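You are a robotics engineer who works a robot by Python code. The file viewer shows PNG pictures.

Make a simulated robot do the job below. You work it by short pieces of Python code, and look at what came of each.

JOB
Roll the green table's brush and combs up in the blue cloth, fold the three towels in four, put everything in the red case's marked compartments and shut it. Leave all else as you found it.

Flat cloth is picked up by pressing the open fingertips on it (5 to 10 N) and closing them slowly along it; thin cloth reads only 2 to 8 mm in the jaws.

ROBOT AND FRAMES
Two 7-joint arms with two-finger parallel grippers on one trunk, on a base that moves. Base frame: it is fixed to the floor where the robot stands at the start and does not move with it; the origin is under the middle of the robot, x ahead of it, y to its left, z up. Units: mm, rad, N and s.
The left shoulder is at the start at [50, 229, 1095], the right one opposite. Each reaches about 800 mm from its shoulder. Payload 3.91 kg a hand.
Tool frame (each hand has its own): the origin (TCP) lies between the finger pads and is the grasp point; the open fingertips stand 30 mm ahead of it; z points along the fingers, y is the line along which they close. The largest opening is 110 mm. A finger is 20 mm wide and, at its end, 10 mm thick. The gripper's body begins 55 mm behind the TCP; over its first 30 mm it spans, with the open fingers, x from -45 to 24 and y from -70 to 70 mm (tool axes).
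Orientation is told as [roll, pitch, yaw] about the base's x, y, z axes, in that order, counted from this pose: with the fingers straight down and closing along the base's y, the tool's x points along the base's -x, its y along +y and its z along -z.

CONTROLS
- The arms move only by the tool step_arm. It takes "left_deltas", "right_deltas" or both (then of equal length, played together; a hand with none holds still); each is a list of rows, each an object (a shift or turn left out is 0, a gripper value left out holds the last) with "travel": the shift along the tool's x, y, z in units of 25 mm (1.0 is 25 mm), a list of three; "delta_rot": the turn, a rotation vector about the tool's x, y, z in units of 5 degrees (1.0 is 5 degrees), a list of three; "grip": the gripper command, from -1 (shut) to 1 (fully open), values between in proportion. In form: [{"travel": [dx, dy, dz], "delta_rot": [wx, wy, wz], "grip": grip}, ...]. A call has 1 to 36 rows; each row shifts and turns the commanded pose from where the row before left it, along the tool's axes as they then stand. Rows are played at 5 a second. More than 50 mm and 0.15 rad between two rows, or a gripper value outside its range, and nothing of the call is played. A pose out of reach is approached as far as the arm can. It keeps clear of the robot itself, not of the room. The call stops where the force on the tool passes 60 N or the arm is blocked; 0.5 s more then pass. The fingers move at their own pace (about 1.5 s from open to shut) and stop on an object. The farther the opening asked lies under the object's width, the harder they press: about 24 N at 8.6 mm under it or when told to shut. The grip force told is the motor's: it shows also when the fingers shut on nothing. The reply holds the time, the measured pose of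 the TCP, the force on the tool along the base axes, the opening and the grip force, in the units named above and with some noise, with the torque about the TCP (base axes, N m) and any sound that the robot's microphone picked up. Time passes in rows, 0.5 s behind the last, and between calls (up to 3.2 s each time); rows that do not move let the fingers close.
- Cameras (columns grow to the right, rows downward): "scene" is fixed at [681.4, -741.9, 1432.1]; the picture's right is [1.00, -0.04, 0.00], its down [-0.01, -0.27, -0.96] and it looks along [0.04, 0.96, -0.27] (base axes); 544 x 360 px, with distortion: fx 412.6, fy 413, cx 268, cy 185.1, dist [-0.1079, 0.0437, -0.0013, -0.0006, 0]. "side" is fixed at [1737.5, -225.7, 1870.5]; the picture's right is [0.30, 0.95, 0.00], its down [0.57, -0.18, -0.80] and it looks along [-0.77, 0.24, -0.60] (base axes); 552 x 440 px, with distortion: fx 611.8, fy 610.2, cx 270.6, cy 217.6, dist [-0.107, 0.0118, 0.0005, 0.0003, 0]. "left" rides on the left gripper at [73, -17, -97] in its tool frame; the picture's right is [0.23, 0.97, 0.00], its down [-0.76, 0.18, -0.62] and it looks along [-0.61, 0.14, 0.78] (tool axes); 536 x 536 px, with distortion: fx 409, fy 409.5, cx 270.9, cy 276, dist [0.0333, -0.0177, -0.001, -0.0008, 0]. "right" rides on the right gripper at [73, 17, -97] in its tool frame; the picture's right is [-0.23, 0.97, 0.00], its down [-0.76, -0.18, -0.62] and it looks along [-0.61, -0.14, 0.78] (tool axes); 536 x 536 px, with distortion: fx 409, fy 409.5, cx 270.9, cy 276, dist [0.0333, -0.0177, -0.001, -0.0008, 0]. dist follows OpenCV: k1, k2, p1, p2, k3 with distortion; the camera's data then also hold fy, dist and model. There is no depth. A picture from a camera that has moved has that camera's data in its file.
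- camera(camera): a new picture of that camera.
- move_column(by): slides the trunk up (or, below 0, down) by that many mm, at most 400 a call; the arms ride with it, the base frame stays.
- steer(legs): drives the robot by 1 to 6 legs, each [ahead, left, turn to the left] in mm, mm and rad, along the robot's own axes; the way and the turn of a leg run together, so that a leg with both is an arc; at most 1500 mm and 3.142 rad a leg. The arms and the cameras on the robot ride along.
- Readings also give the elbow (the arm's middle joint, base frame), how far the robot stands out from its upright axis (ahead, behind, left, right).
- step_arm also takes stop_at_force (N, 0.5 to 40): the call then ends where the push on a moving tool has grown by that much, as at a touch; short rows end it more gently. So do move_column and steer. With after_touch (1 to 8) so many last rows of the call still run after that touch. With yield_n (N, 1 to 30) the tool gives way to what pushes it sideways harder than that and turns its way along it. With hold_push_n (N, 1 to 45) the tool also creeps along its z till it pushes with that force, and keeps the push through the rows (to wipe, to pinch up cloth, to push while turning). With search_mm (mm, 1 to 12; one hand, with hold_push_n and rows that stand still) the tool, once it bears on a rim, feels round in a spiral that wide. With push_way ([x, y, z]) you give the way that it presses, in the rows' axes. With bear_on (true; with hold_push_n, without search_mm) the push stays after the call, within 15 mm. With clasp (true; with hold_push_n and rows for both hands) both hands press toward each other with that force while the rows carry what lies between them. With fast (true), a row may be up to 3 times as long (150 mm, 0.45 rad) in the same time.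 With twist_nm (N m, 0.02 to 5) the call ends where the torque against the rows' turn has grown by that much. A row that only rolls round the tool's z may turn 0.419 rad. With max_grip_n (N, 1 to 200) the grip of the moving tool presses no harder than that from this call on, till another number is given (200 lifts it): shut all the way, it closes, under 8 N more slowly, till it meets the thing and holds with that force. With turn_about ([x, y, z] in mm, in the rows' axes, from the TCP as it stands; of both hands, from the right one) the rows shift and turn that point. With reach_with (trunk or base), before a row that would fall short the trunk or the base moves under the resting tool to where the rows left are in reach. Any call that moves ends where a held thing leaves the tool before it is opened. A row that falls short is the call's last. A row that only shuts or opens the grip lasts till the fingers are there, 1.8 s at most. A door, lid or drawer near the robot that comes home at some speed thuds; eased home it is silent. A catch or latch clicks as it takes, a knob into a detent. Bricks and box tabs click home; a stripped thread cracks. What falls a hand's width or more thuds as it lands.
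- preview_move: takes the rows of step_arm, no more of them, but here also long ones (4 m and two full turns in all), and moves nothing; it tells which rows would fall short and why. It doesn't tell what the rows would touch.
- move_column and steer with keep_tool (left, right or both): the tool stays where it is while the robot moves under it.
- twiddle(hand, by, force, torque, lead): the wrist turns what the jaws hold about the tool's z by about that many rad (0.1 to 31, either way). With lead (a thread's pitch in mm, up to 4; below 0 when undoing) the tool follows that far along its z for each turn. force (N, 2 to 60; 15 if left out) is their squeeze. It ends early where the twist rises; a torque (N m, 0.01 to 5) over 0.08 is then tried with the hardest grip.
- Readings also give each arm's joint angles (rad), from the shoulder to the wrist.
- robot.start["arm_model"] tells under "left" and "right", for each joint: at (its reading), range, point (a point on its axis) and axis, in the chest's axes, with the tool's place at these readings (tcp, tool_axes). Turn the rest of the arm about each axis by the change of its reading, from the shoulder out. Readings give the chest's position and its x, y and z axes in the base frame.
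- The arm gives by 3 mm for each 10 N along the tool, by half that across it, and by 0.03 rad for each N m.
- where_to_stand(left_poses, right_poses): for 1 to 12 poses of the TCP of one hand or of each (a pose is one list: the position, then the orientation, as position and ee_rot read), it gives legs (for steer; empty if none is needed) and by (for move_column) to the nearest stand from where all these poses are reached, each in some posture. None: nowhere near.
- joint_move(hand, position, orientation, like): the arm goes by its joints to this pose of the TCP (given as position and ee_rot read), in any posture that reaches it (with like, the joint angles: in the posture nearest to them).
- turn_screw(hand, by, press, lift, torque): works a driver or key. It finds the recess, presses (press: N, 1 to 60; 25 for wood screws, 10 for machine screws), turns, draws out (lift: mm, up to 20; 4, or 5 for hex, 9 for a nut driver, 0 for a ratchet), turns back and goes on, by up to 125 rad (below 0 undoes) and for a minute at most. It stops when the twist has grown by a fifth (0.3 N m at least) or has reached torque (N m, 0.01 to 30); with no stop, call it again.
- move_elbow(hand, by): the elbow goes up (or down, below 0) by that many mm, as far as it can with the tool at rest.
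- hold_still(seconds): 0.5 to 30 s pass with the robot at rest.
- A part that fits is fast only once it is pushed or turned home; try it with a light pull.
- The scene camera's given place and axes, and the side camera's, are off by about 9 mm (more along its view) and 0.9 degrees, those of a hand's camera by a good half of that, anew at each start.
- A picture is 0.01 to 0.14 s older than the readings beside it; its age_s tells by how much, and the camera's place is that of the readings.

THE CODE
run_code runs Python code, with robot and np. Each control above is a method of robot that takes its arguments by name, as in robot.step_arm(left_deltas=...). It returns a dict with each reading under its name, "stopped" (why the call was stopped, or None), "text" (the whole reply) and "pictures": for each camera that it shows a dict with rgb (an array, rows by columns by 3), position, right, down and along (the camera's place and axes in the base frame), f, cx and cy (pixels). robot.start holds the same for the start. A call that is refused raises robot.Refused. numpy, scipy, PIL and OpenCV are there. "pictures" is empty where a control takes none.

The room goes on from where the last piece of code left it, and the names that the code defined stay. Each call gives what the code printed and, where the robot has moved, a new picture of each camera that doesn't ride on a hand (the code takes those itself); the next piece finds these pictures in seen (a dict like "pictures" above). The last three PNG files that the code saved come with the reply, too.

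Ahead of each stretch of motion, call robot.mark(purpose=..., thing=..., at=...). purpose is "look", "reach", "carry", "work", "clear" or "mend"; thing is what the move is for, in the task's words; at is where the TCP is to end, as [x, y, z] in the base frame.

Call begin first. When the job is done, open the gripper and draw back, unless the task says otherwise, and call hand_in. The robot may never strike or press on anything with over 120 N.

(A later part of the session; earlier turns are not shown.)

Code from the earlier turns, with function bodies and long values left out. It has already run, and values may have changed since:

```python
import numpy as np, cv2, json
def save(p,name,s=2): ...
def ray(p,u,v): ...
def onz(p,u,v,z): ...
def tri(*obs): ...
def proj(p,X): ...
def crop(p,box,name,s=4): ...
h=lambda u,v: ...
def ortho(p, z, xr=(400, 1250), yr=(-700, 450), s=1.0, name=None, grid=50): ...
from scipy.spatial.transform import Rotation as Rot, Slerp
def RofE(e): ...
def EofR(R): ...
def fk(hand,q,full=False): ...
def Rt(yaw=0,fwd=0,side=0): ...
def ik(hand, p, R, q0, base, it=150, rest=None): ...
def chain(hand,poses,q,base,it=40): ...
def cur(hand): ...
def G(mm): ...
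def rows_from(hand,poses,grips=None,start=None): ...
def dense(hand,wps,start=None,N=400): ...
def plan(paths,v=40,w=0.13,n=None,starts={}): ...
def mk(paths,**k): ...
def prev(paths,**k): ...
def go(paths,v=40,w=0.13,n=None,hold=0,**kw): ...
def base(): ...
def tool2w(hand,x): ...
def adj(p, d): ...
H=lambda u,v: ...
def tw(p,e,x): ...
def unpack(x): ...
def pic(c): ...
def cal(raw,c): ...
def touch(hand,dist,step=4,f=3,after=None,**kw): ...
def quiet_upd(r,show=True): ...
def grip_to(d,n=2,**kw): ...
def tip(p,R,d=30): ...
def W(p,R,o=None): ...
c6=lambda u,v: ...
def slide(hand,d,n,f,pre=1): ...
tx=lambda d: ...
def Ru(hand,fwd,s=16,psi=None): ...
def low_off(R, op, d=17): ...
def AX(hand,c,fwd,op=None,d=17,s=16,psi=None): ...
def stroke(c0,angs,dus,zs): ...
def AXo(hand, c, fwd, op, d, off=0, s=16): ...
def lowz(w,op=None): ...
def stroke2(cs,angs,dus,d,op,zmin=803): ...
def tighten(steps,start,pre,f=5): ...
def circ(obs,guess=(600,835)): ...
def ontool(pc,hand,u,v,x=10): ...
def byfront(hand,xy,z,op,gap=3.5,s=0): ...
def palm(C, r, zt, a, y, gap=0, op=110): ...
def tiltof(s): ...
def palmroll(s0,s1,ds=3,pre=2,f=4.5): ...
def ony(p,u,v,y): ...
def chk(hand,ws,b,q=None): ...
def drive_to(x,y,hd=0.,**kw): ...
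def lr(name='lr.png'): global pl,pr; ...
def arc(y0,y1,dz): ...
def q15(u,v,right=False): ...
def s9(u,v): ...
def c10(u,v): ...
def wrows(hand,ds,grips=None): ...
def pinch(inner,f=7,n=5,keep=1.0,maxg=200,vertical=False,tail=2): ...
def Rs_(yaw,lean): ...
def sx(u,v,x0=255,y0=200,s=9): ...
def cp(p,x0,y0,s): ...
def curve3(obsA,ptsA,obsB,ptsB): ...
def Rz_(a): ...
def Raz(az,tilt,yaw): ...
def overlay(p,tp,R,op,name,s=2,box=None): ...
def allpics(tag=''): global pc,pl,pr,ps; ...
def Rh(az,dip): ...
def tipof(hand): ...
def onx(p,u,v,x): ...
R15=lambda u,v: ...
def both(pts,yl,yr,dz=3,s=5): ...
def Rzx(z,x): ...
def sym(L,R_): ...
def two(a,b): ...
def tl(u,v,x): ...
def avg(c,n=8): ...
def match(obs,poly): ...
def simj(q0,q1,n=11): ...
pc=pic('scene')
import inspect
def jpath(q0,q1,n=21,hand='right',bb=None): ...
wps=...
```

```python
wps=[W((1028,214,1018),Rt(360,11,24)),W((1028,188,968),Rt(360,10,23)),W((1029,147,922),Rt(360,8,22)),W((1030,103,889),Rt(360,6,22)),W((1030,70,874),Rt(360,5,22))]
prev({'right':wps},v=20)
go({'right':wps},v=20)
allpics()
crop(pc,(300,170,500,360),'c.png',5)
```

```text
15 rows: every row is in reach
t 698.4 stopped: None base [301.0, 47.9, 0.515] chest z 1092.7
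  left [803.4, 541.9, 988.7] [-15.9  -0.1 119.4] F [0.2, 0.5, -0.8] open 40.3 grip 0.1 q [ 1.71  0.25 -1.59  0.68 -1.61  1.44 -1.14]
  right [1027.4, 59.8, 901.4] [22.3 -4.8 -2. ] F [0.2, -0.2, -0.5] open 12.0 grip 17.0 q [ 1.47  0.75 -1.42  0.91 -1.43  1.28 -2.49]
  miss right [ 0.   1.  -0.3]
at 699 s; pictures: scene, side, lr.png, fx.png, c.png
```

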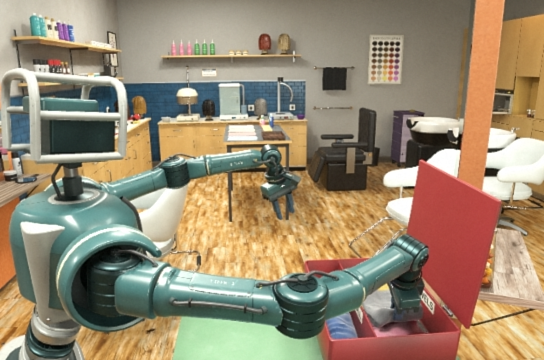

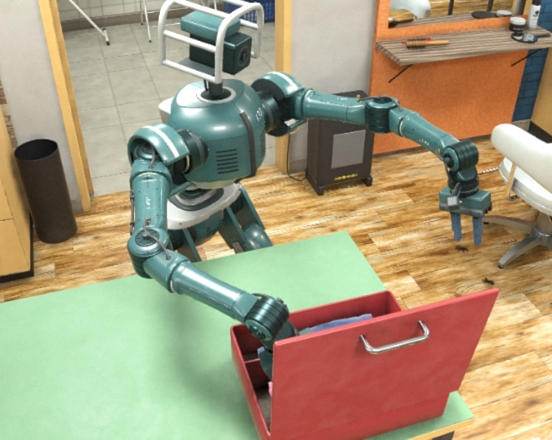

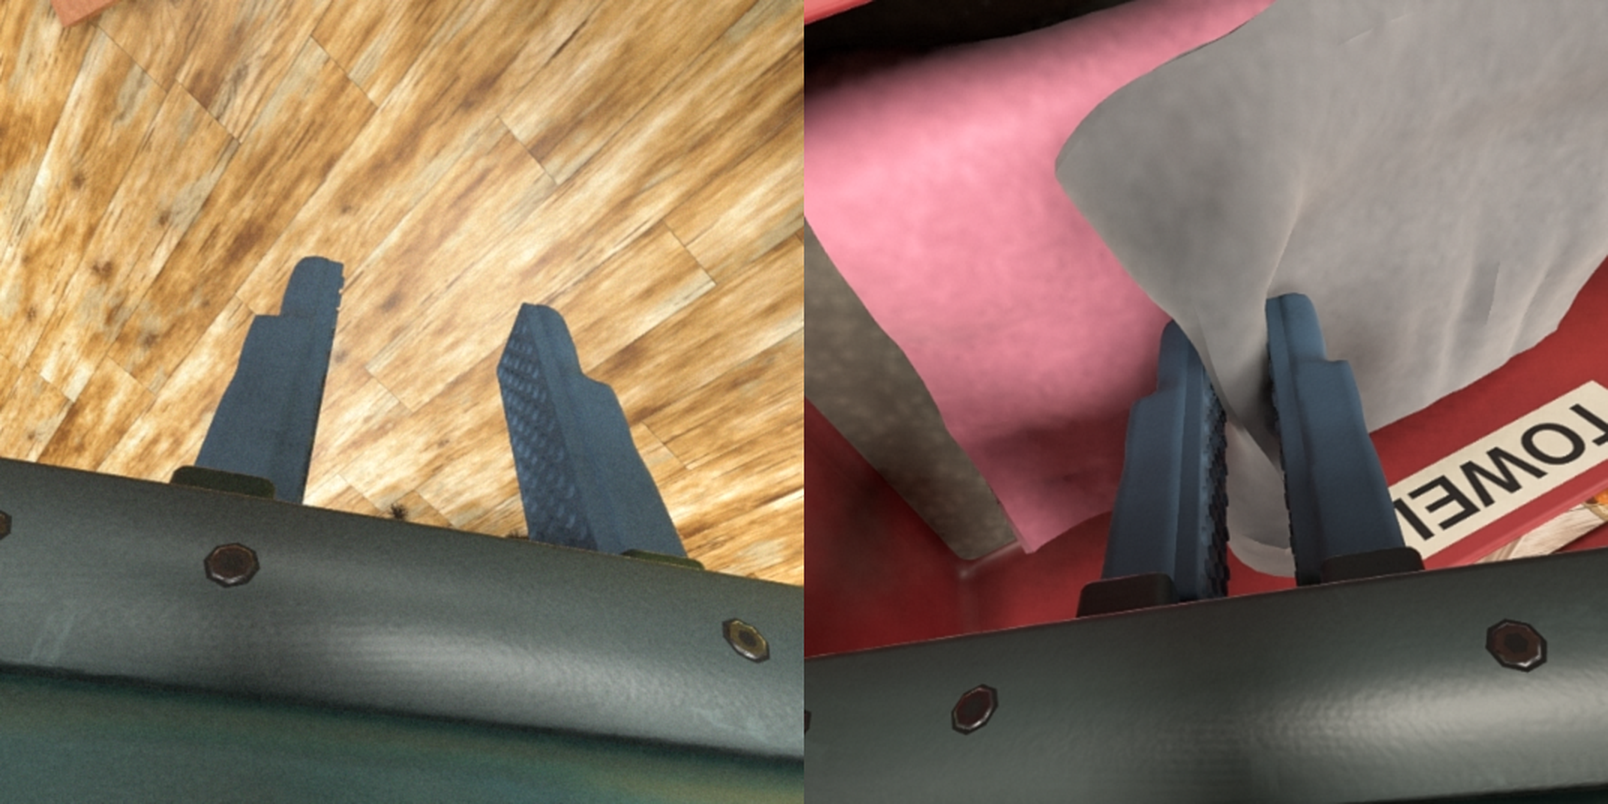

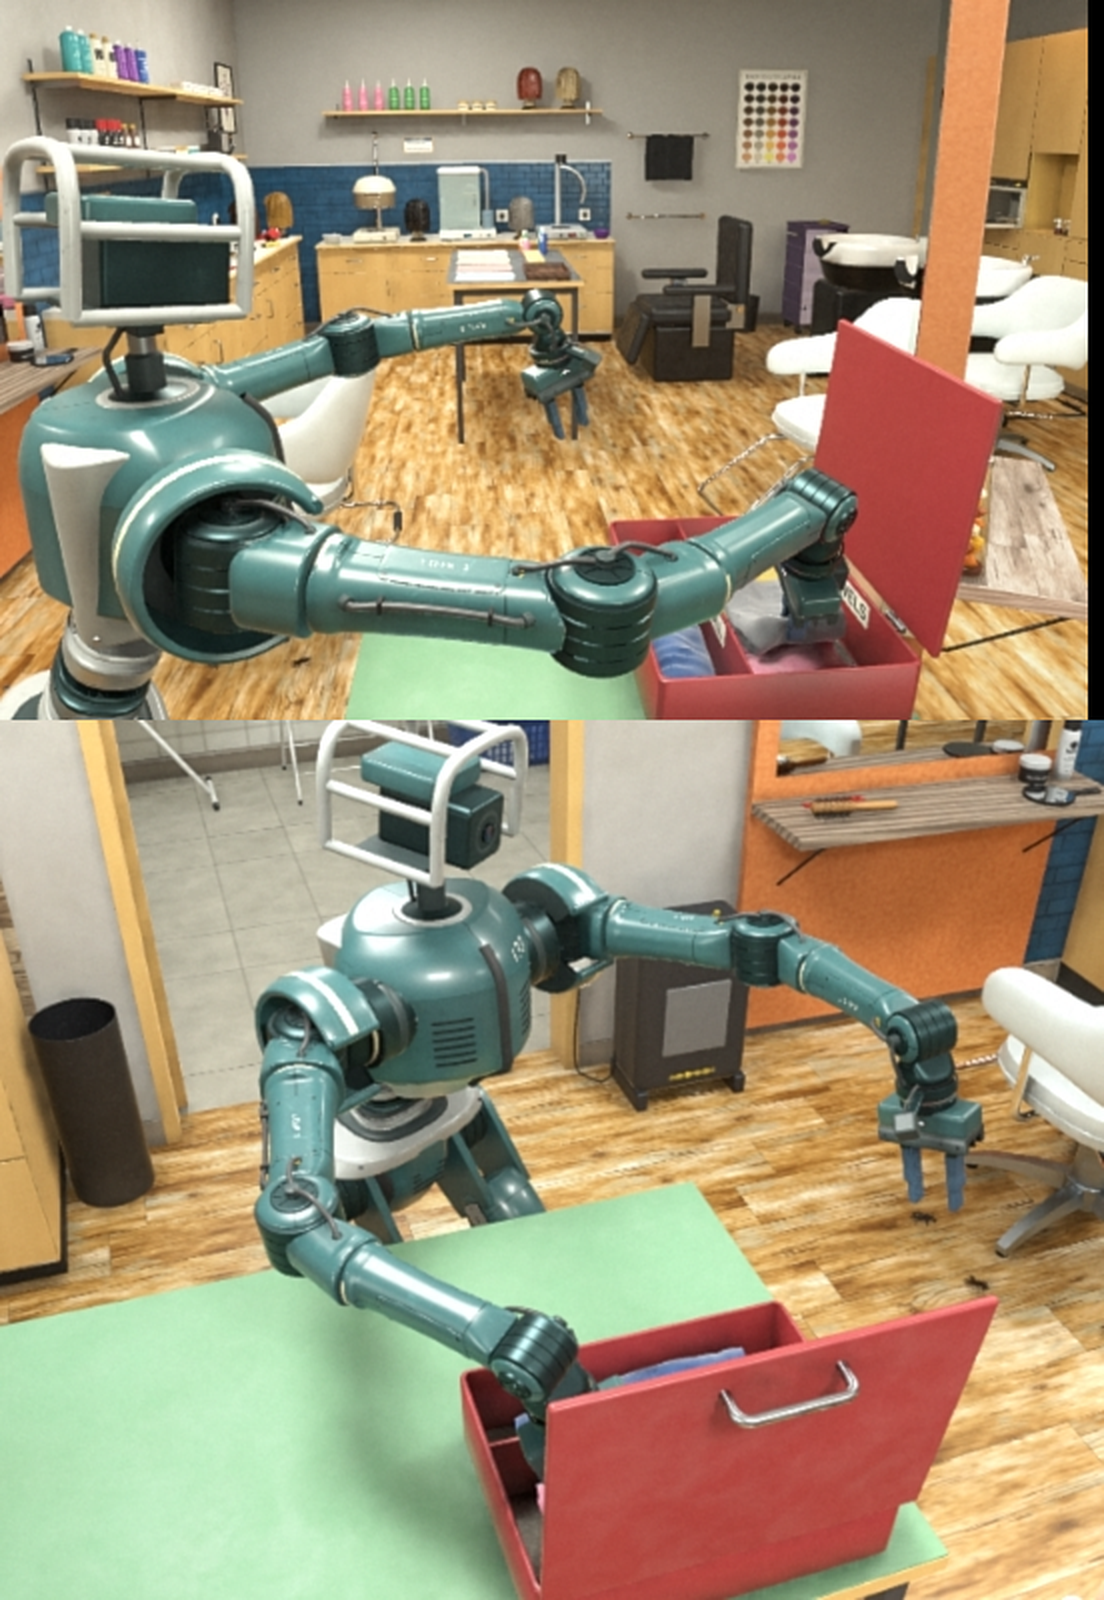

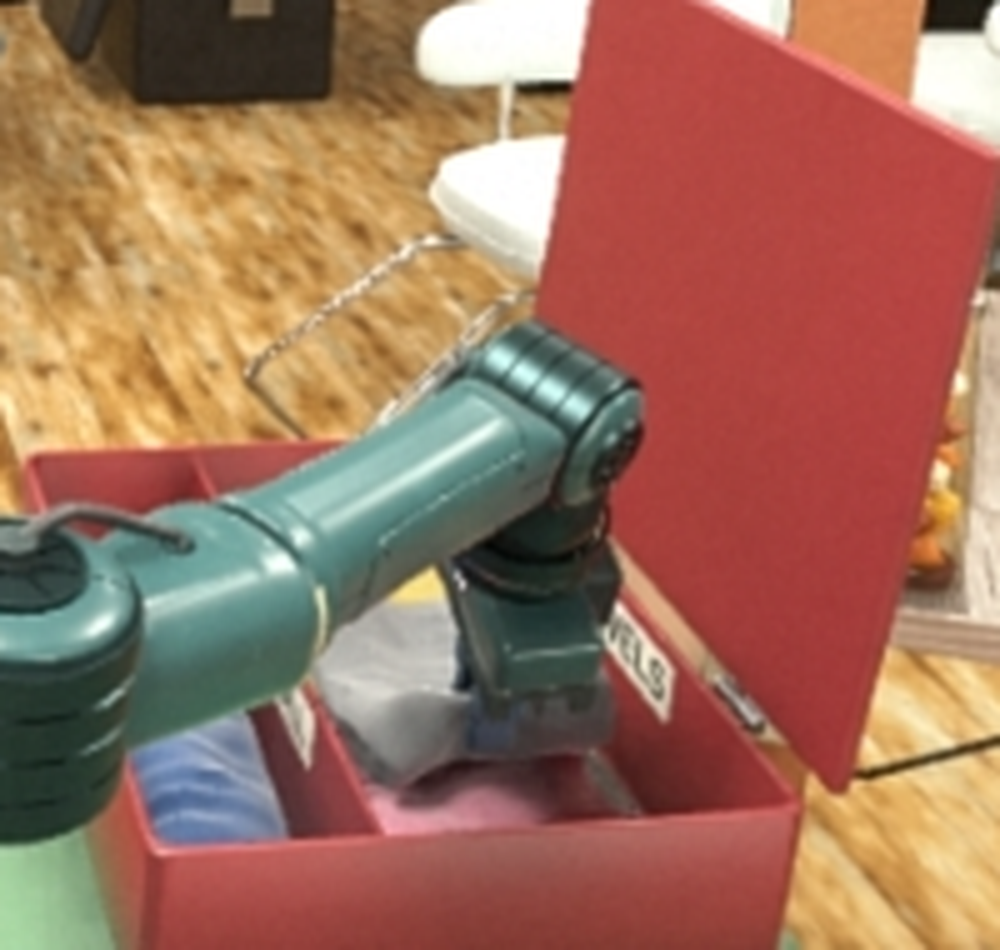

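```python
go({'right':[W((1030,62,860),Rt(360,4,22))]},v=10)
robot.mark(purpose='clear',thing='grey towel',at=[1010,0,1030])
go({'right':[W((1030,61,860),Rt(360,4,22),38)]},n=3)
go({'right':[W((1030,44,884),Rt(360,4,22),38),W((1026,28,930),Rt(360,6,20),38),W((1015,30,1010),Rt(355,10,18),38)]},v=22)
allpics()
crop(pc,(300,170,500,360),'c.png',5)
```

```text
t 700.0 stopped: None base [301.0, 47.9, 0.515] chest z 1092.5
  left [803.3, 541.9, 988.7] [-15.9  -0.1 119.4] F [0.3, 0.2, -0.8] open 40.3 grip 0.0 q [ 1.71  0.25 -1.59  0.68 -1.61  1.44 -1.14]
  right [1027.9, 50.2, 888.4] [22.  -3.5 -1.5] F [0.1, 0.2, -0.6] open 12.0 grip 16.9 q [ 1.48  0.75 -1.47  0.87 -1.37  1.27 -2.54]
  miss right [-0.  -0.6  0.7]
t 700.8 stopped: None base [301.0, 47.9, 0.515] chest z 1092.5
  left [803.4, 541.8, 988.9] [-15.9  -0.1 119.4] F [0.2, 0.3, -0.7] open 40.3 grip 0.0 q [ 1.71  0.25 -1.59  0.68 -1.61  1.44 -1.14]
  right [1028.0, 50.2, 887.1] [22.  -3.5 -1.6] F [0.1, -0.3, -0.3] open 38.1 grip 0.1 q [ 1.47  0.75 -1.47  0.87 -1.37  1.27 -2.54]
  miss right [ 0.1  0.4 -0.6]
t 703.1 stopped: None base [301.0, 47.9, 0.515] chest z 1092.5
  left [803.4, 541.7, 988.8] [-15.9  -0.1 119.4] F [0.3, 0.3, -0.6] open 40.3 grip 0.0 q [ 1.71  0.25 -1.59  0.68 -1.61  1.44 -1.14]
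  right [1009.3, 20.3, 1038.3] [19.  -8.3 -8. ] F [0.3, -0.4, -0.3] open 38.1 grip 0.1 q [ 1.75  0.87 -1.45  1.1  -1.48  1.51 -2.26]
  miss right [-0.5 -0.6  0.2]
at 703 s; pictures: scene, side, lr.png, fx.png, c.png
```

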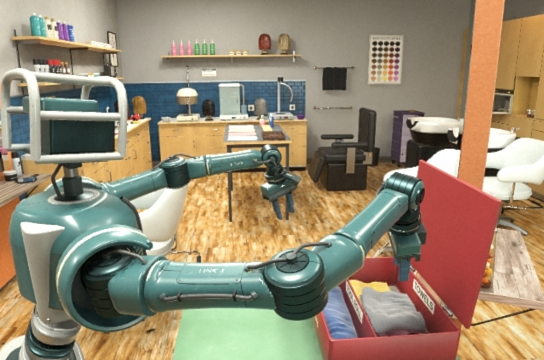

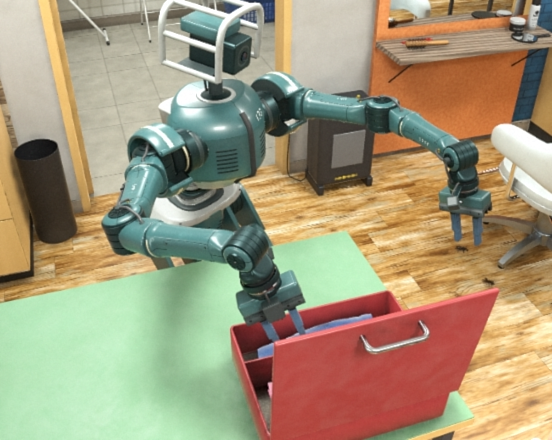

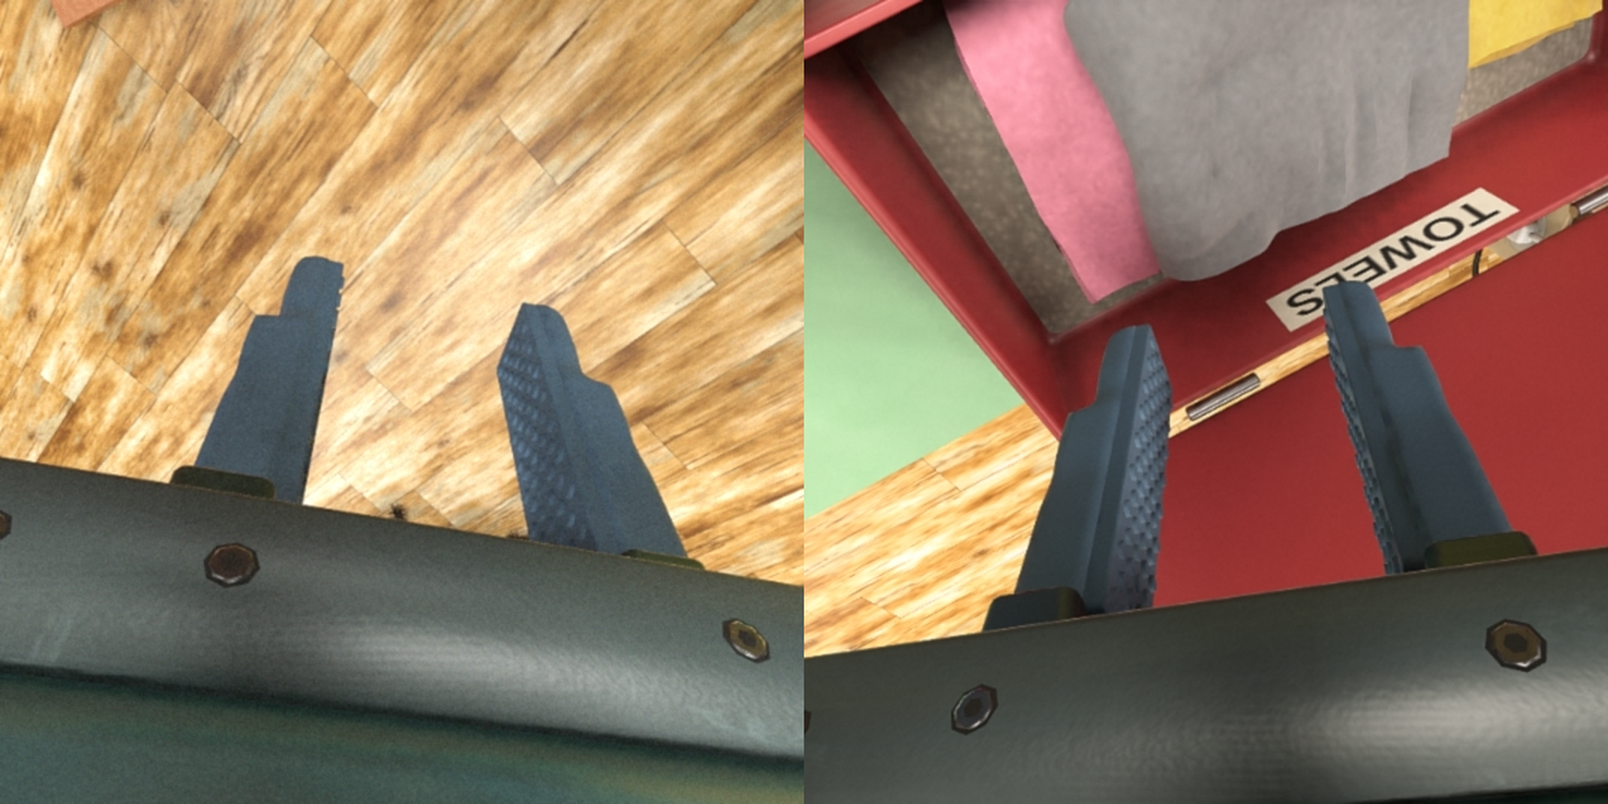

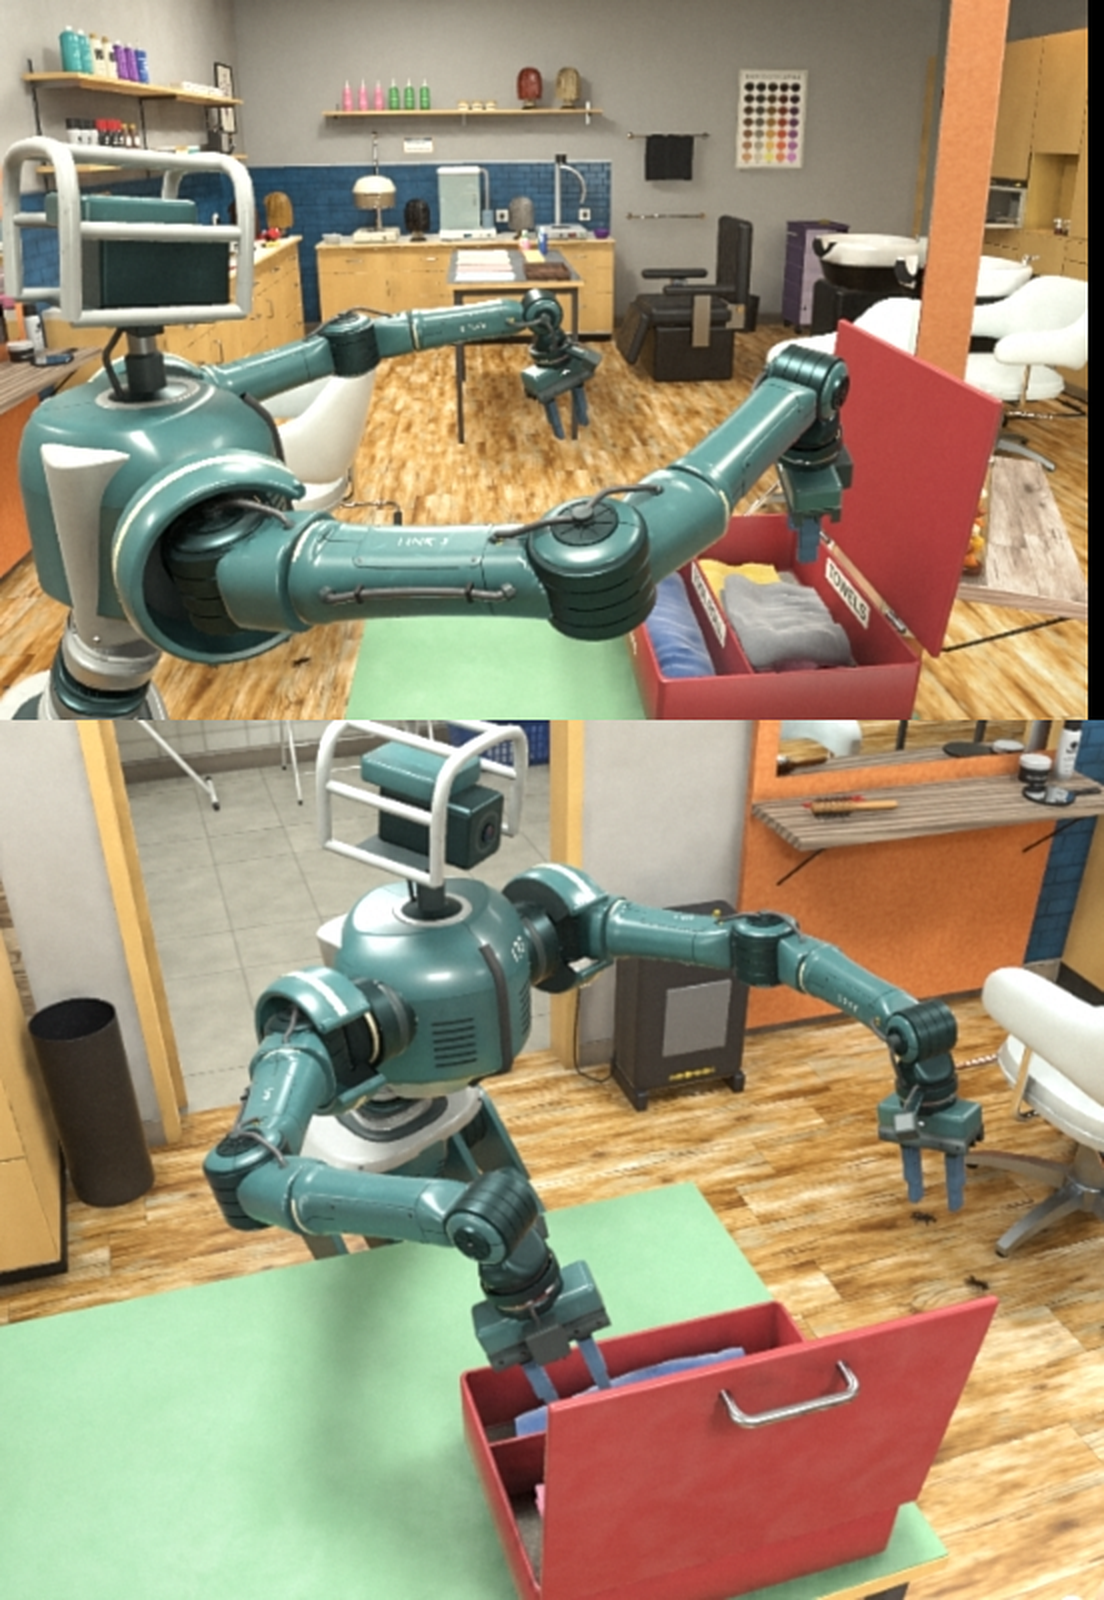

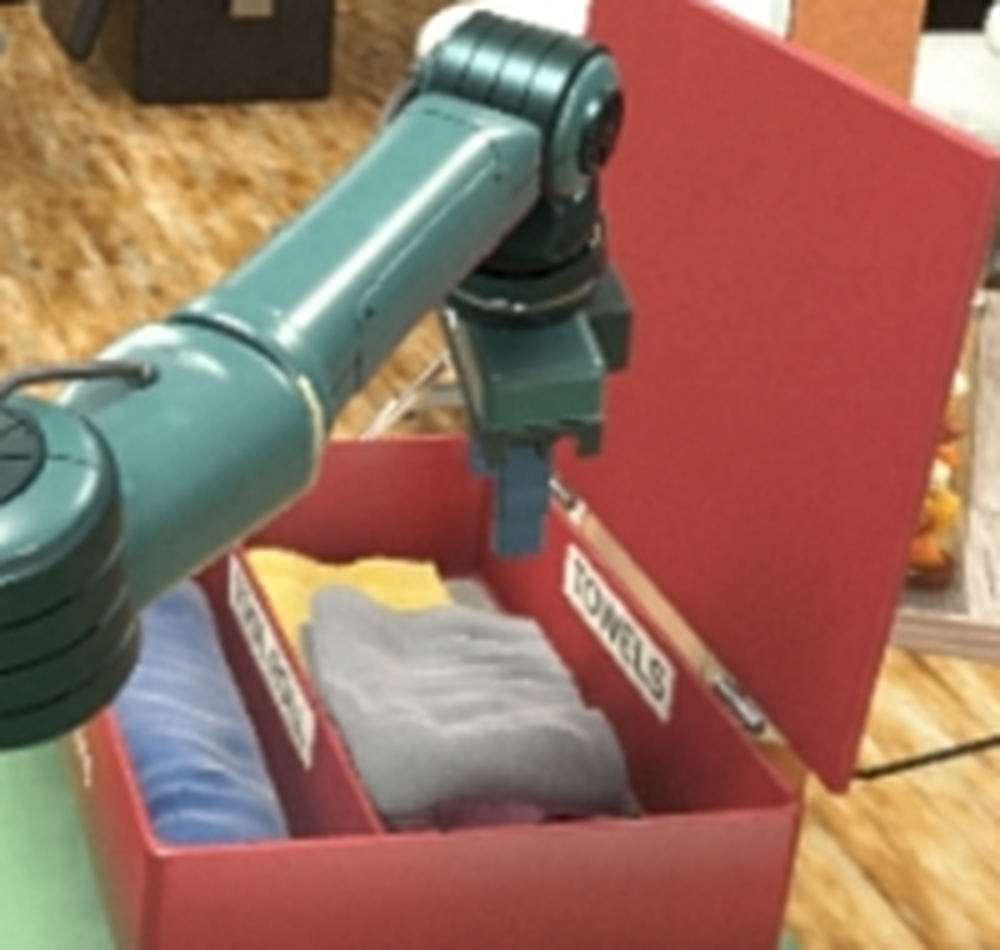

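```python
ps=avg('side',6);pc=avg('scene',6)
crop(ps,(250,270,520,440),'a.png',6)
crop(pc,(390,145,520,345),'b.png',7)
```

```text
at 703 s; pictures: a.png, b.png
```

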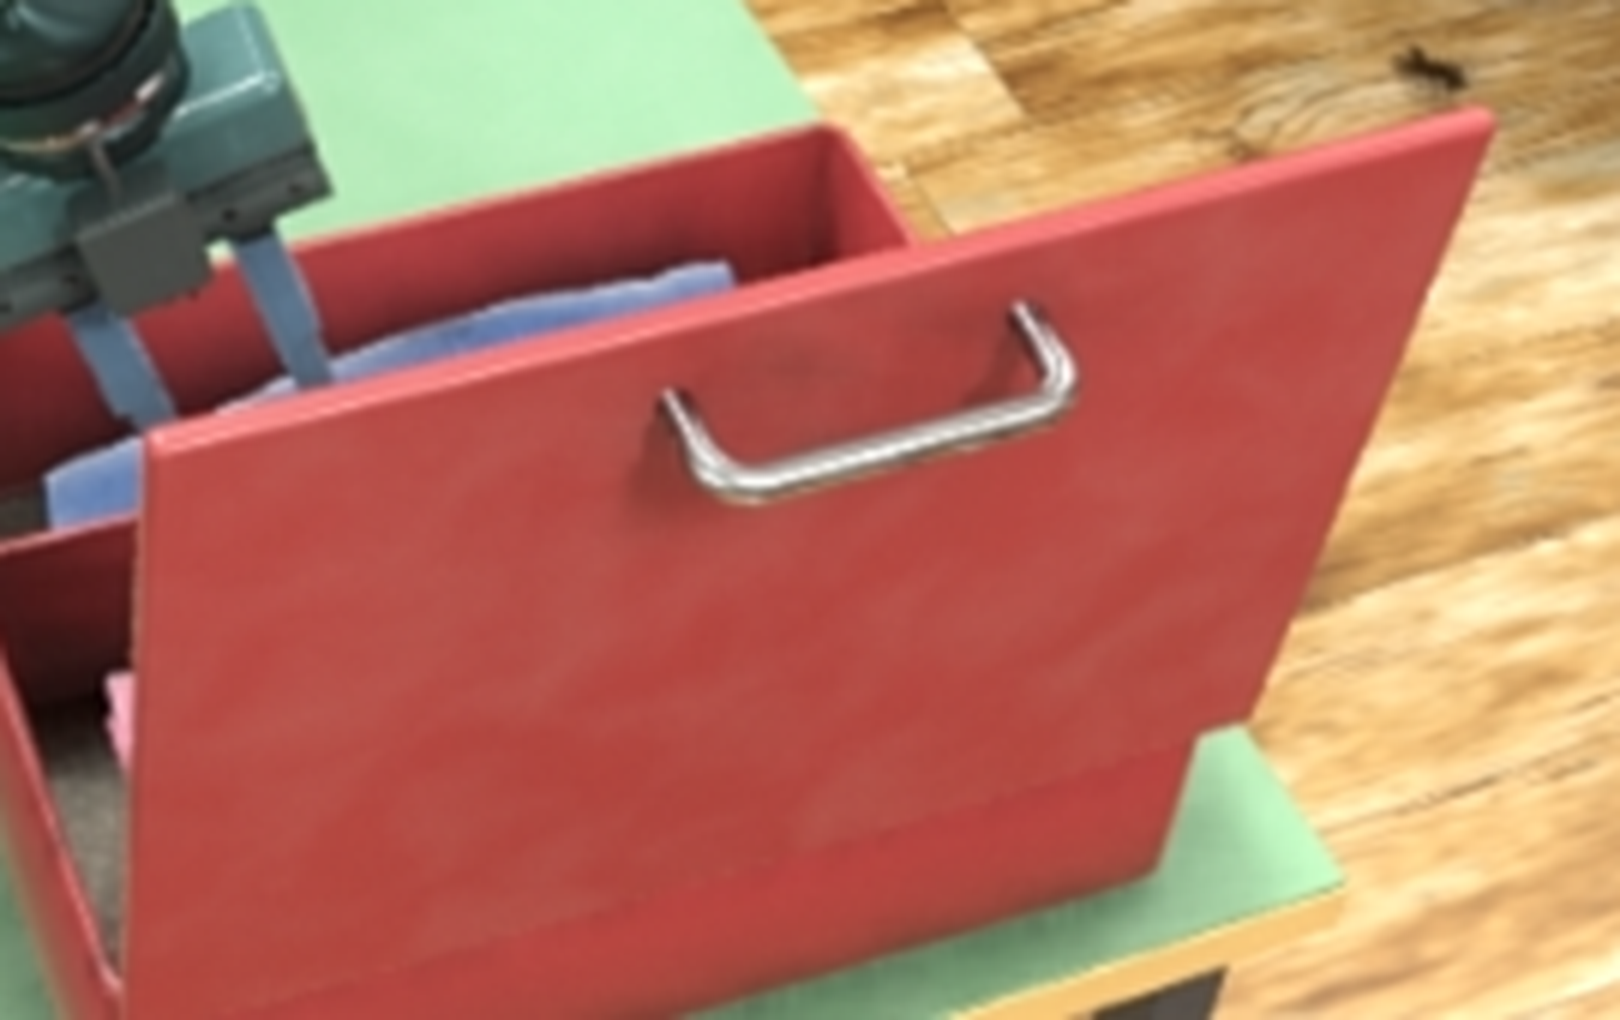

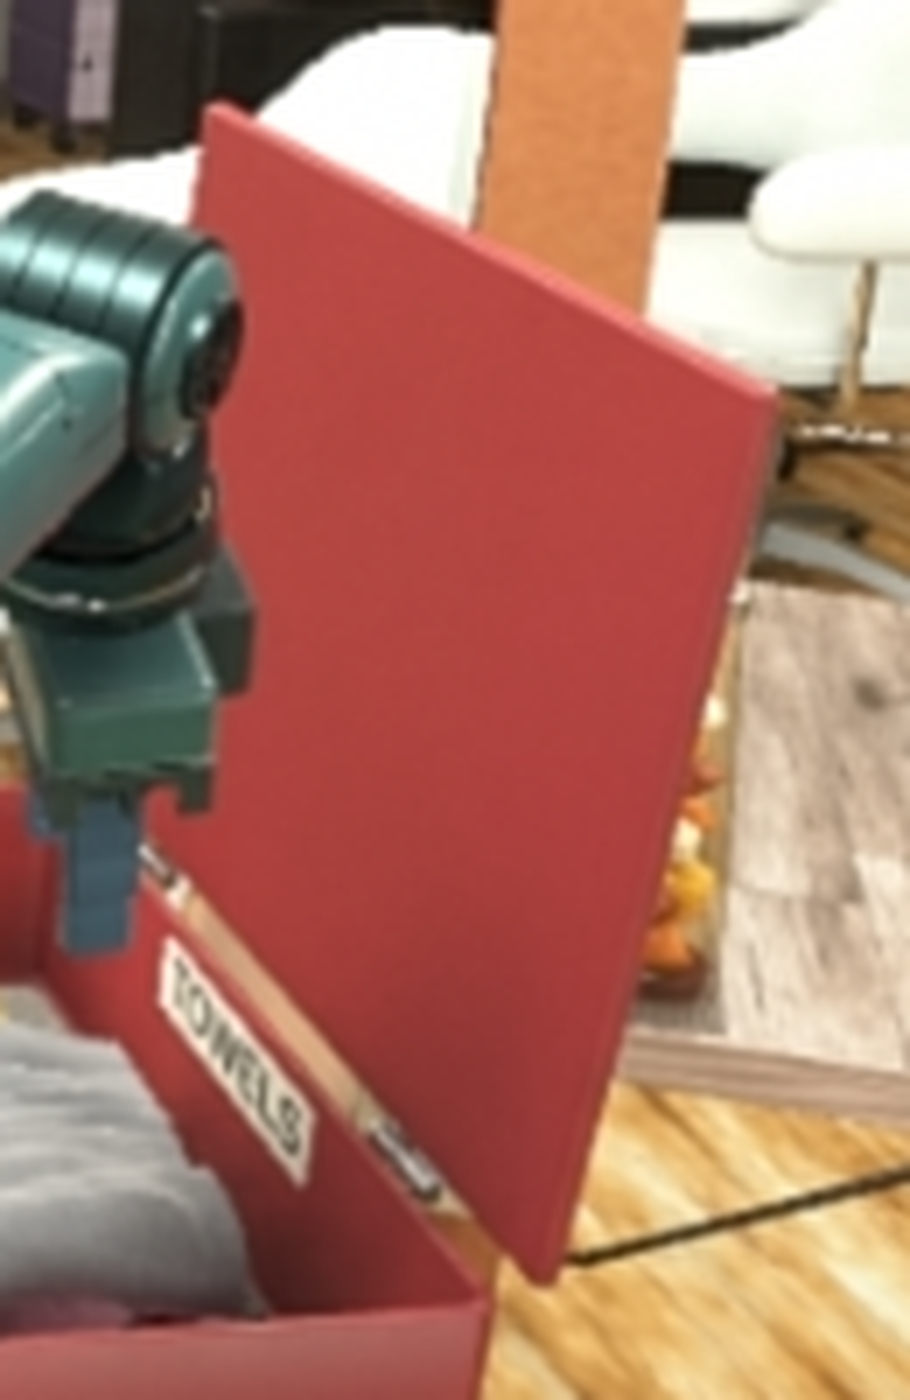

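```python
A6=cp(ps,250,270,6);B7=cp(pc,390,145,7)
c1=tri(A6(153,440),B7(768,395));print('top right (mid-thickness)',c1)
c2=tri(A6(1483,117),B7(215,104));print('top left',c2)
print('lid bottom right',[ony(*B7(545,1280),y) for y in (-55,-47,-40)])
print('hinge near',tri(B7(402,1160),R15(1223,397)))
print('hinge far',tri(B7(150,865),R15(1590,205)))
print('case corner',tri(B7(483,1300),R15(1060,438)))
print('lid bottom left',[ony(*A6(1248,722),y) for y in (325,333,340)])
for nm,uv in dict(post1=(668,398),post2=(1018,310),bar1=(750,485),bar2=(1050,405),barmid=(900,448)).items():
    print(nm,[onx(*A6(*uv),x) for x in (1165,1175,1195,1205,1215)])
```

```text
top right (mid-thickness) (array([1166.6,  -47.4, 1190.3]), [0.4, 0.4])
top left (array([1165.7,  329.2, 1188.8]), [1.3, 1.3])
lid bottom right [array([1139.,  -55.,  914.]), array([1144.,  -47.,  908.]), array([1149.,  -40.,  903.])]
hinge near (array([1134.8,   27.9,  903.6]), [0.6, 0.6])
hinge far (array([1123.2,  220.5,  914.3]), [1.6, 1.6])
case corner (array([1119.3,  -49.8,  900.9]), [5.1, 5.1])
lid bottom left [array([1151.,  325.,  907.]), array([1142.,  333.,  893.]), array([1135.,  340.,  881.])]
post1 [array([1165.        ,   91.95303351, 1156.24436268]), array([1175.        ,   86.38482935, 1168.71973026]), array([1195.        ,   75.24842104, 1193.67046543]), array([1205.        ,   69.68021688, 1206.14583301]), array([1215.        ,   64.11201272, 1218.62120059])]
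post2 [array([1165.        ,  193.04160781, 1156.09786701]), array([1175.        ,  185.70422008, 1168.57579846]), array([1195.        ,  171.02944461, 1193.53166136]), array([1205.        ,  163.69205688, 1206.00959281]), array([1215.        ,  156.35466914, 1218.48752426])]
bar1 [array([1165.        ,  120.03087912, 1112.19934105]), array([1175.        ,  113.97127557, 1125.44555469]), array([1195.        ,  101.85206849, 1151.93798196]), array([1205.        ,   95.79246495, 1165.1841956 ]), array([1215.        ,   89.7328614 , 1178.43040924])]
bar2 [array([1165.        ,  210.02657448, 1112.87593221]), array([1175.        ,  202.39192739, 1126.1103046 ]), array([1195.        ,  187.12263322, 1152.5790494 ]), array([1205.        ,  179.48798614, 1165.8134218 ]), array([1215.        ,  171.85333905, 1179.0477942 ])]
barmid [array([1165.        ,  164.62424447, 1111.32976041]), array([1175.        ,  157.78419813, 1124.59119286]), array([1195.        ,  144.10410545, 1151.11405776]), array([1205.        ,  137.26405911, 1164.37549021]), array([1215.        ,  130.42401277, 1177.63692265])]
at 703 s; pictures: none, as the robot has not moved
```

```python
pr=avg('right',4)
ortho(pr,858,(930,1150),(-70,340),3,'o1.png')
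crop(pc,(345,270,440,345),'b.png',12)
```

```text
at 703 s; pictures: o1.png, b.png
```

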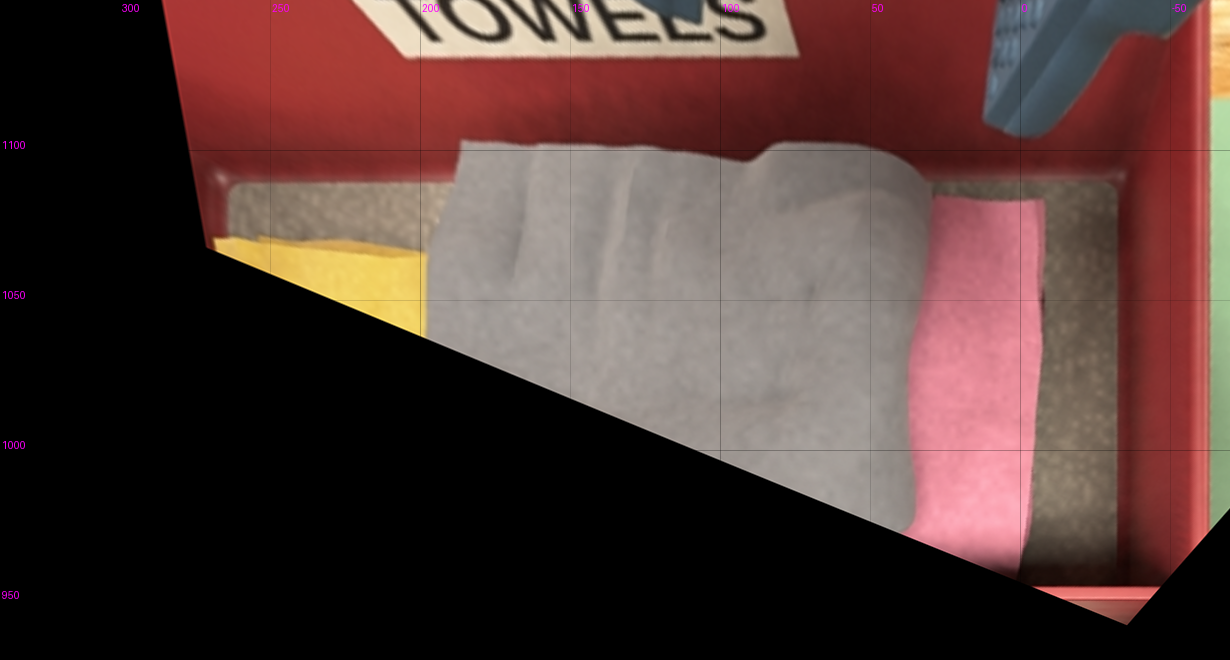

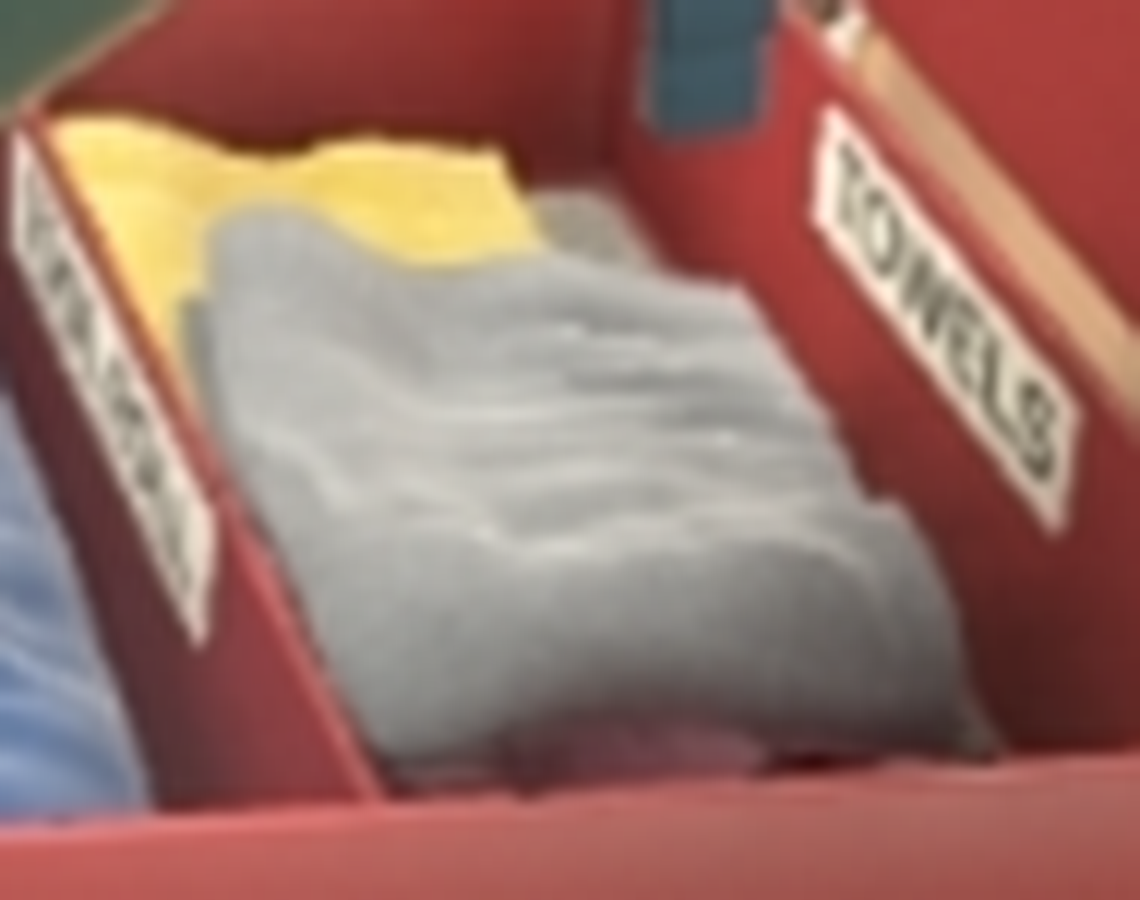

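```python
HG=np.array([1134.,903.5])
def lidpt(th,r,n):
    t=np.radians(th);return HG+r*np.array([-np.cos(t),np.sin(t)])+n*np.array([np.sin(t),np.cos(t)])
def un(phi):
    f=np.radians(phi);return np.array([np.sin(f),-np.cos(f)]),np.array([np.cos(f),np.sin(f)])
def xz(p,y): return np.array([p[0],y,p[1]])
RL,NI,NO=288.2,4.0,10.8
print(lidpt(95,RL,NI),lidpt(95,RL,NO))
u_,n_=un(56);Th=lidpt(95,RL,NO)-(35-3)*n_+22*u_;print(Th)
YR=-12
rw=[W((1022,12,1110),Rt(315,30,9),55),W(xz(Th-55*u_,YR),Rt(270,56,0),70)]
lw=[W((825,440,1055),Rt(45,20,0),40),W((855,335,1100),Rt(-35,25,0),24)]
chk('right',rw+[W(xz(Th,YR),Rt(270,56,0))],base());chk('left',lw+[W((850,200,1115),Rt(-80,42,0)),W((889,141,1077),Rt(-90,48,0)),W((928,141,1042),Rt(-90,48,0)),W((886,141,937),Rt(-90,48,0))],base())
prev({'right':rw,'left':lw},v=40,w=0.14)
```

```text
[1163.10306385 1190.25468902] [1169.8771878  1189.66202997]
[1170.22184148 1150.83058377]
  right [1007.    8. 1136.] [ 2.03  0.88 -1.63  1.28 -1.7   1.5  -1.42] 0.0 0.0
  right [1100.  -12. 1198.] [ 2.04  0.79 -1.67  1.08 -2.09  1.24 -0.75] 0.0 0.0
  right [1145.  -12. 1168.] [ 1.95  0.69 -1.69  0.83 -2.05  1.09 -0.85] 0.0 0.0
  left [ 815.  440. 1083.] [ 1.88  0.23 -1.58  0.85 -1.42  1.47 -2.23] 0.0 0.0
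  left [ 842.  335. 1127.] [ 1.91  0.04 -1.44  0.83 -1.55  1.49 -2.99] 0.2 25.7
  left [ 830.  200. 1137.] [ 2.09  0.02 -1.66  1.29 -1.58  1.12 -2.99] 0.3 39.7
  left [ 867.  141. 1097.] [ 2.14 -0.19 -1.88  1.19 -1.59  0.88 -2.99] 0.3 39.7
  left [ 906.  141. 1062.] [ 2.02 -0.29 -1.92  0.98 -1.59  0.83 -2.99] 0.5 45.3
  left [864. 141. 957.] [ 2.21 -0.39 -2.4   1.31 -1.63  0.42 -2.99] 16.8 13.6
21 rows: left hand would fall short: row 18, 19, 20, 21 (row 18: joint 7 at its end (1 is at the shoulder); short by 11.0 mm and 0.14 rad; another posture of the arm reaches the last pose; with reach_with the robot looks for a place from which the rows are in reach)
at 703 s; pictures: scene, side
```

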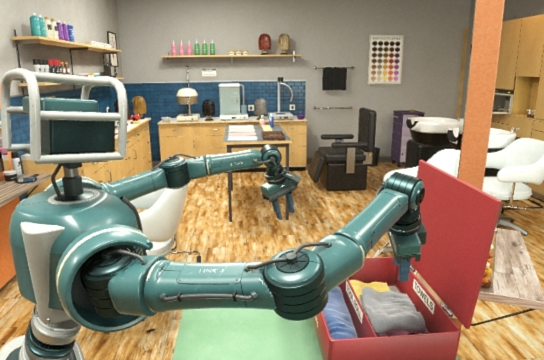

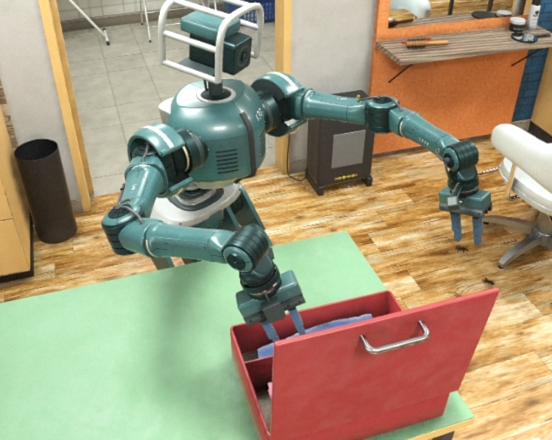

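```python
def Rl(yaw,phi,beta):
    # jaws in the x-z plane, lean phi forward, then swung about the jaw axis so the tips point to +y by beta
    R=Rt(yaw,phi,0);u,n=un(phi);ax=np.array([n[0],0,n[1]])
    R2=Rot.from_rotvec(ax*np.radians(beta)).as_matrix()@R
    return R2
print(Rl(270,45,20)[:,2].round(2))
RB,NB=256.6,40.
for beta in (-15,-25):
  print('beta',beta)
  ws=[W((835,480,1040),Rt(190,20,0)),W((880,400,1085),Rt(262,26,-4)),W((850,260,1120),Rl(270,42,beta))]
  for th,phi,s in ((25,46,-35),(25,46,12),(12,42,12),(0,36,12),(0,36,-50)):
    u,n=un(phi);ws.append(W(xz(lidpt(th,RB,NB)+s*u,145),Rl(270,phi,beta)))
  chk('left',ws,base())
print('right')
def rpose(th,phi,d,clear,beta=0,y=YR):
    u,n=un(phi);al=np.radians(th-(90-phi));t=NO-NI
    o=max(d*np.sin(al),0)+t*np.cos(al)+clear
    T=lidpt(th,RL-d,NI)+n*(o/2+min(d*np.sin(al),0))
    return W(xz(T,y),Rl(270,phi,beta),o)
rs=[rpose(85,56,58,5),rpose(70,56,45,5,5),rpose(55,57,36,5,10),rpose(40,59,31,6,15),rpose(25,63,28,8,20)]
print([round(w[2]) for w in rs])
chk('right',rw+rs+[W((880,-110,1035),Rl(270,60,20))],base())
```

```text
[ 0.66  0.34 -0.66]
beta -15
  left [ 825.  480. 1068.] [ 1.84  0.19 -1.58  0.66 -1.43  1.46  0.14] 0.0 0.0
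  left [ 867.  402. 1112.] [ 1.89 -0.01 -1.51  0.48 -1.41  1.42  1.45] 0.0 0.0
  left [ 831.  268. 1142.] [ 1.9   0.23 -1.46  1.27 -1.47  1.08  2.07] 0.0 0.0
  left [ 872.  153. 1093.] [ 1.81 -0.05 -1.48  1.17 -1.72  0.96  2.28] 0.0 0.0
  left [ 906.  153. 1060.] [ 1.75 -0.14 -1.51  0.99 -1.7   0.89  2.17] 0.0 0.0
  left [ 880.  153. 1009.] [ 1.65 -0.08 -1.5   1.15 -1.82  0.94  2.27] 0.0 0.0
  left [867. 153. 957.] [ 1.57 -0.08 -1.52  1.15 -1.81  0.97  2.26] 0.0 0.0
  left [ 831.  153. 1007.] [ 1.66  0.01 -1.48  1.35 -1.79  1.06  2.37] 0.0 0.0
beta -25
  left [ 825.  480. 1068.] [ 1.84  0.19 -1.58  0.66 -1.43  1.46  0.14] 0.0 0.0
  left [ 867.  402. 1112.] [ 1.89 -0.01 -1.51  0.48 -1.41  1.42  1.45] 0.0 0.0
  left [ 832.  273. 1140.] [ 1.84  0.26 -1.41  1.22 -1.29  1.05  1.87] 0.0 0.0
  left [ 874.  158. 1091.] [ 1.78  0.   -1.48  1.15 -1.5   0.85  2.06] 0.0 0.0
  left [ 907.  158. 1059.] [ 1.71 -0.1  -1.48  0.95 -1.47  0.82  1.92] 0.0 0.0
  left [ 881.  158. 1007.] [ 1.62 -0.02 -1.49  1.12 -1.59  0.83  2.04] 0.0 0.0
  left [868. 158. 956.] [ 1.53 -0.03 -1.5   1.12 -1.6   0.87  2.04] 0.0 0.0
  left [ 832.  158. 1006.] [ 1.63  0.08 -1.49  1.33 -1.6   0.93  2.19] 0.0 0.0
right
[54, 37, 25, 18, 15]
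  right [1007.    8. 1136.] [ 2.03  0.88 -1.63  1.28 -1.7   1.5  -1.42] 0.0 0.0
  right [1100.  -12. 1198.] [ 2.04  0.79 -1.67  1.08 -2.09  1.24 -0.75] 0.0 0.0
  right [1108.  -12. 1172.] [ 1.99  0.8  -1.68  1.1  -2.11  1.19 -0.72] 0.0 0.0
  right [1040.  -15. 1165.] [ 1.98  1.01 -1.58  1.5  -2.14  1.3  -0.6 ] 0.0 0.0
  right [ 975.  -17. 1139.] [ 1.88  1.18 -1.47  1.85 -2.17  1.33 -0.48] 0.0 0.0
  right [ 919.  -20. 1094.] [ 1.64  1.35 -1.3   2.15 -2.27  1.28 -0.36] 0.0 0.0
  right [ 878.  -22. 1036.] [ 1.14  1.5  -1.03  2.37 -2.52  1.11 -0.2 ] 0.0 0.0
  right [ 856. -120. 1049.] [ 1.39  1.92 -1.23  2.41 -2.19  0.82 -0.45] 0.0 0.0
at 703 s; pictures: none, as the robot has not moved
```

```python
lw=[W((835,480,1040),Rt(190,20,0),32),W((880,400,1075),Rt(262,20,-4),24)]
prev({'right':rw,'left':lw},v=40,w=0.14)
robot.mark(purpose='reach',thing="red case's lid",at=[float(v) for v in rw[-1][0]])
go({'right':rw,'left':lw},v=40,w=0.14)
allpics()
```

```text
20 rows: left hand would fall short: row 17, 18 (row 17: the arm is stretched; short by 6.0 mm and 0.07 rad; the last pose is in reach with the trunk moved by 50.0 mm; with reach_with the robot looks for a place from which the rows are in reach)
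t 707.3 stopped: None base [301.0, 47.9, 0.515] chest z 1092.0
  left [852.6, 425.9, 1096.3] [  18.7    6.7 -117.4] F [0.6, 0.6, -0.7] open 24.4 grip 0.1 q [ 1.88 -0.14 -1.52  0.16 -1.42  1.55  0.89]
  right [1067.9, -6.4, 1185.7] [ 50.3  -5.  -81.2] F [0.6, -0.3, -0.3] open 70.0 grip 0.1 q [ 1.97  0.86 -1.5   1.21 -2.07  1.37 -0.93]
  extra {'left hand out of reach, approached as far as the arm can': 'row 17 (row 17: the arm is stretched; short by 6.0 mm and 0.07 rad)'}
  miss right [-31.9   5.6 -12.7]
  miss left [-17.1  23.9  -6.8]
at 707 s; pictures: scene, side, lr.png, fx.png
```

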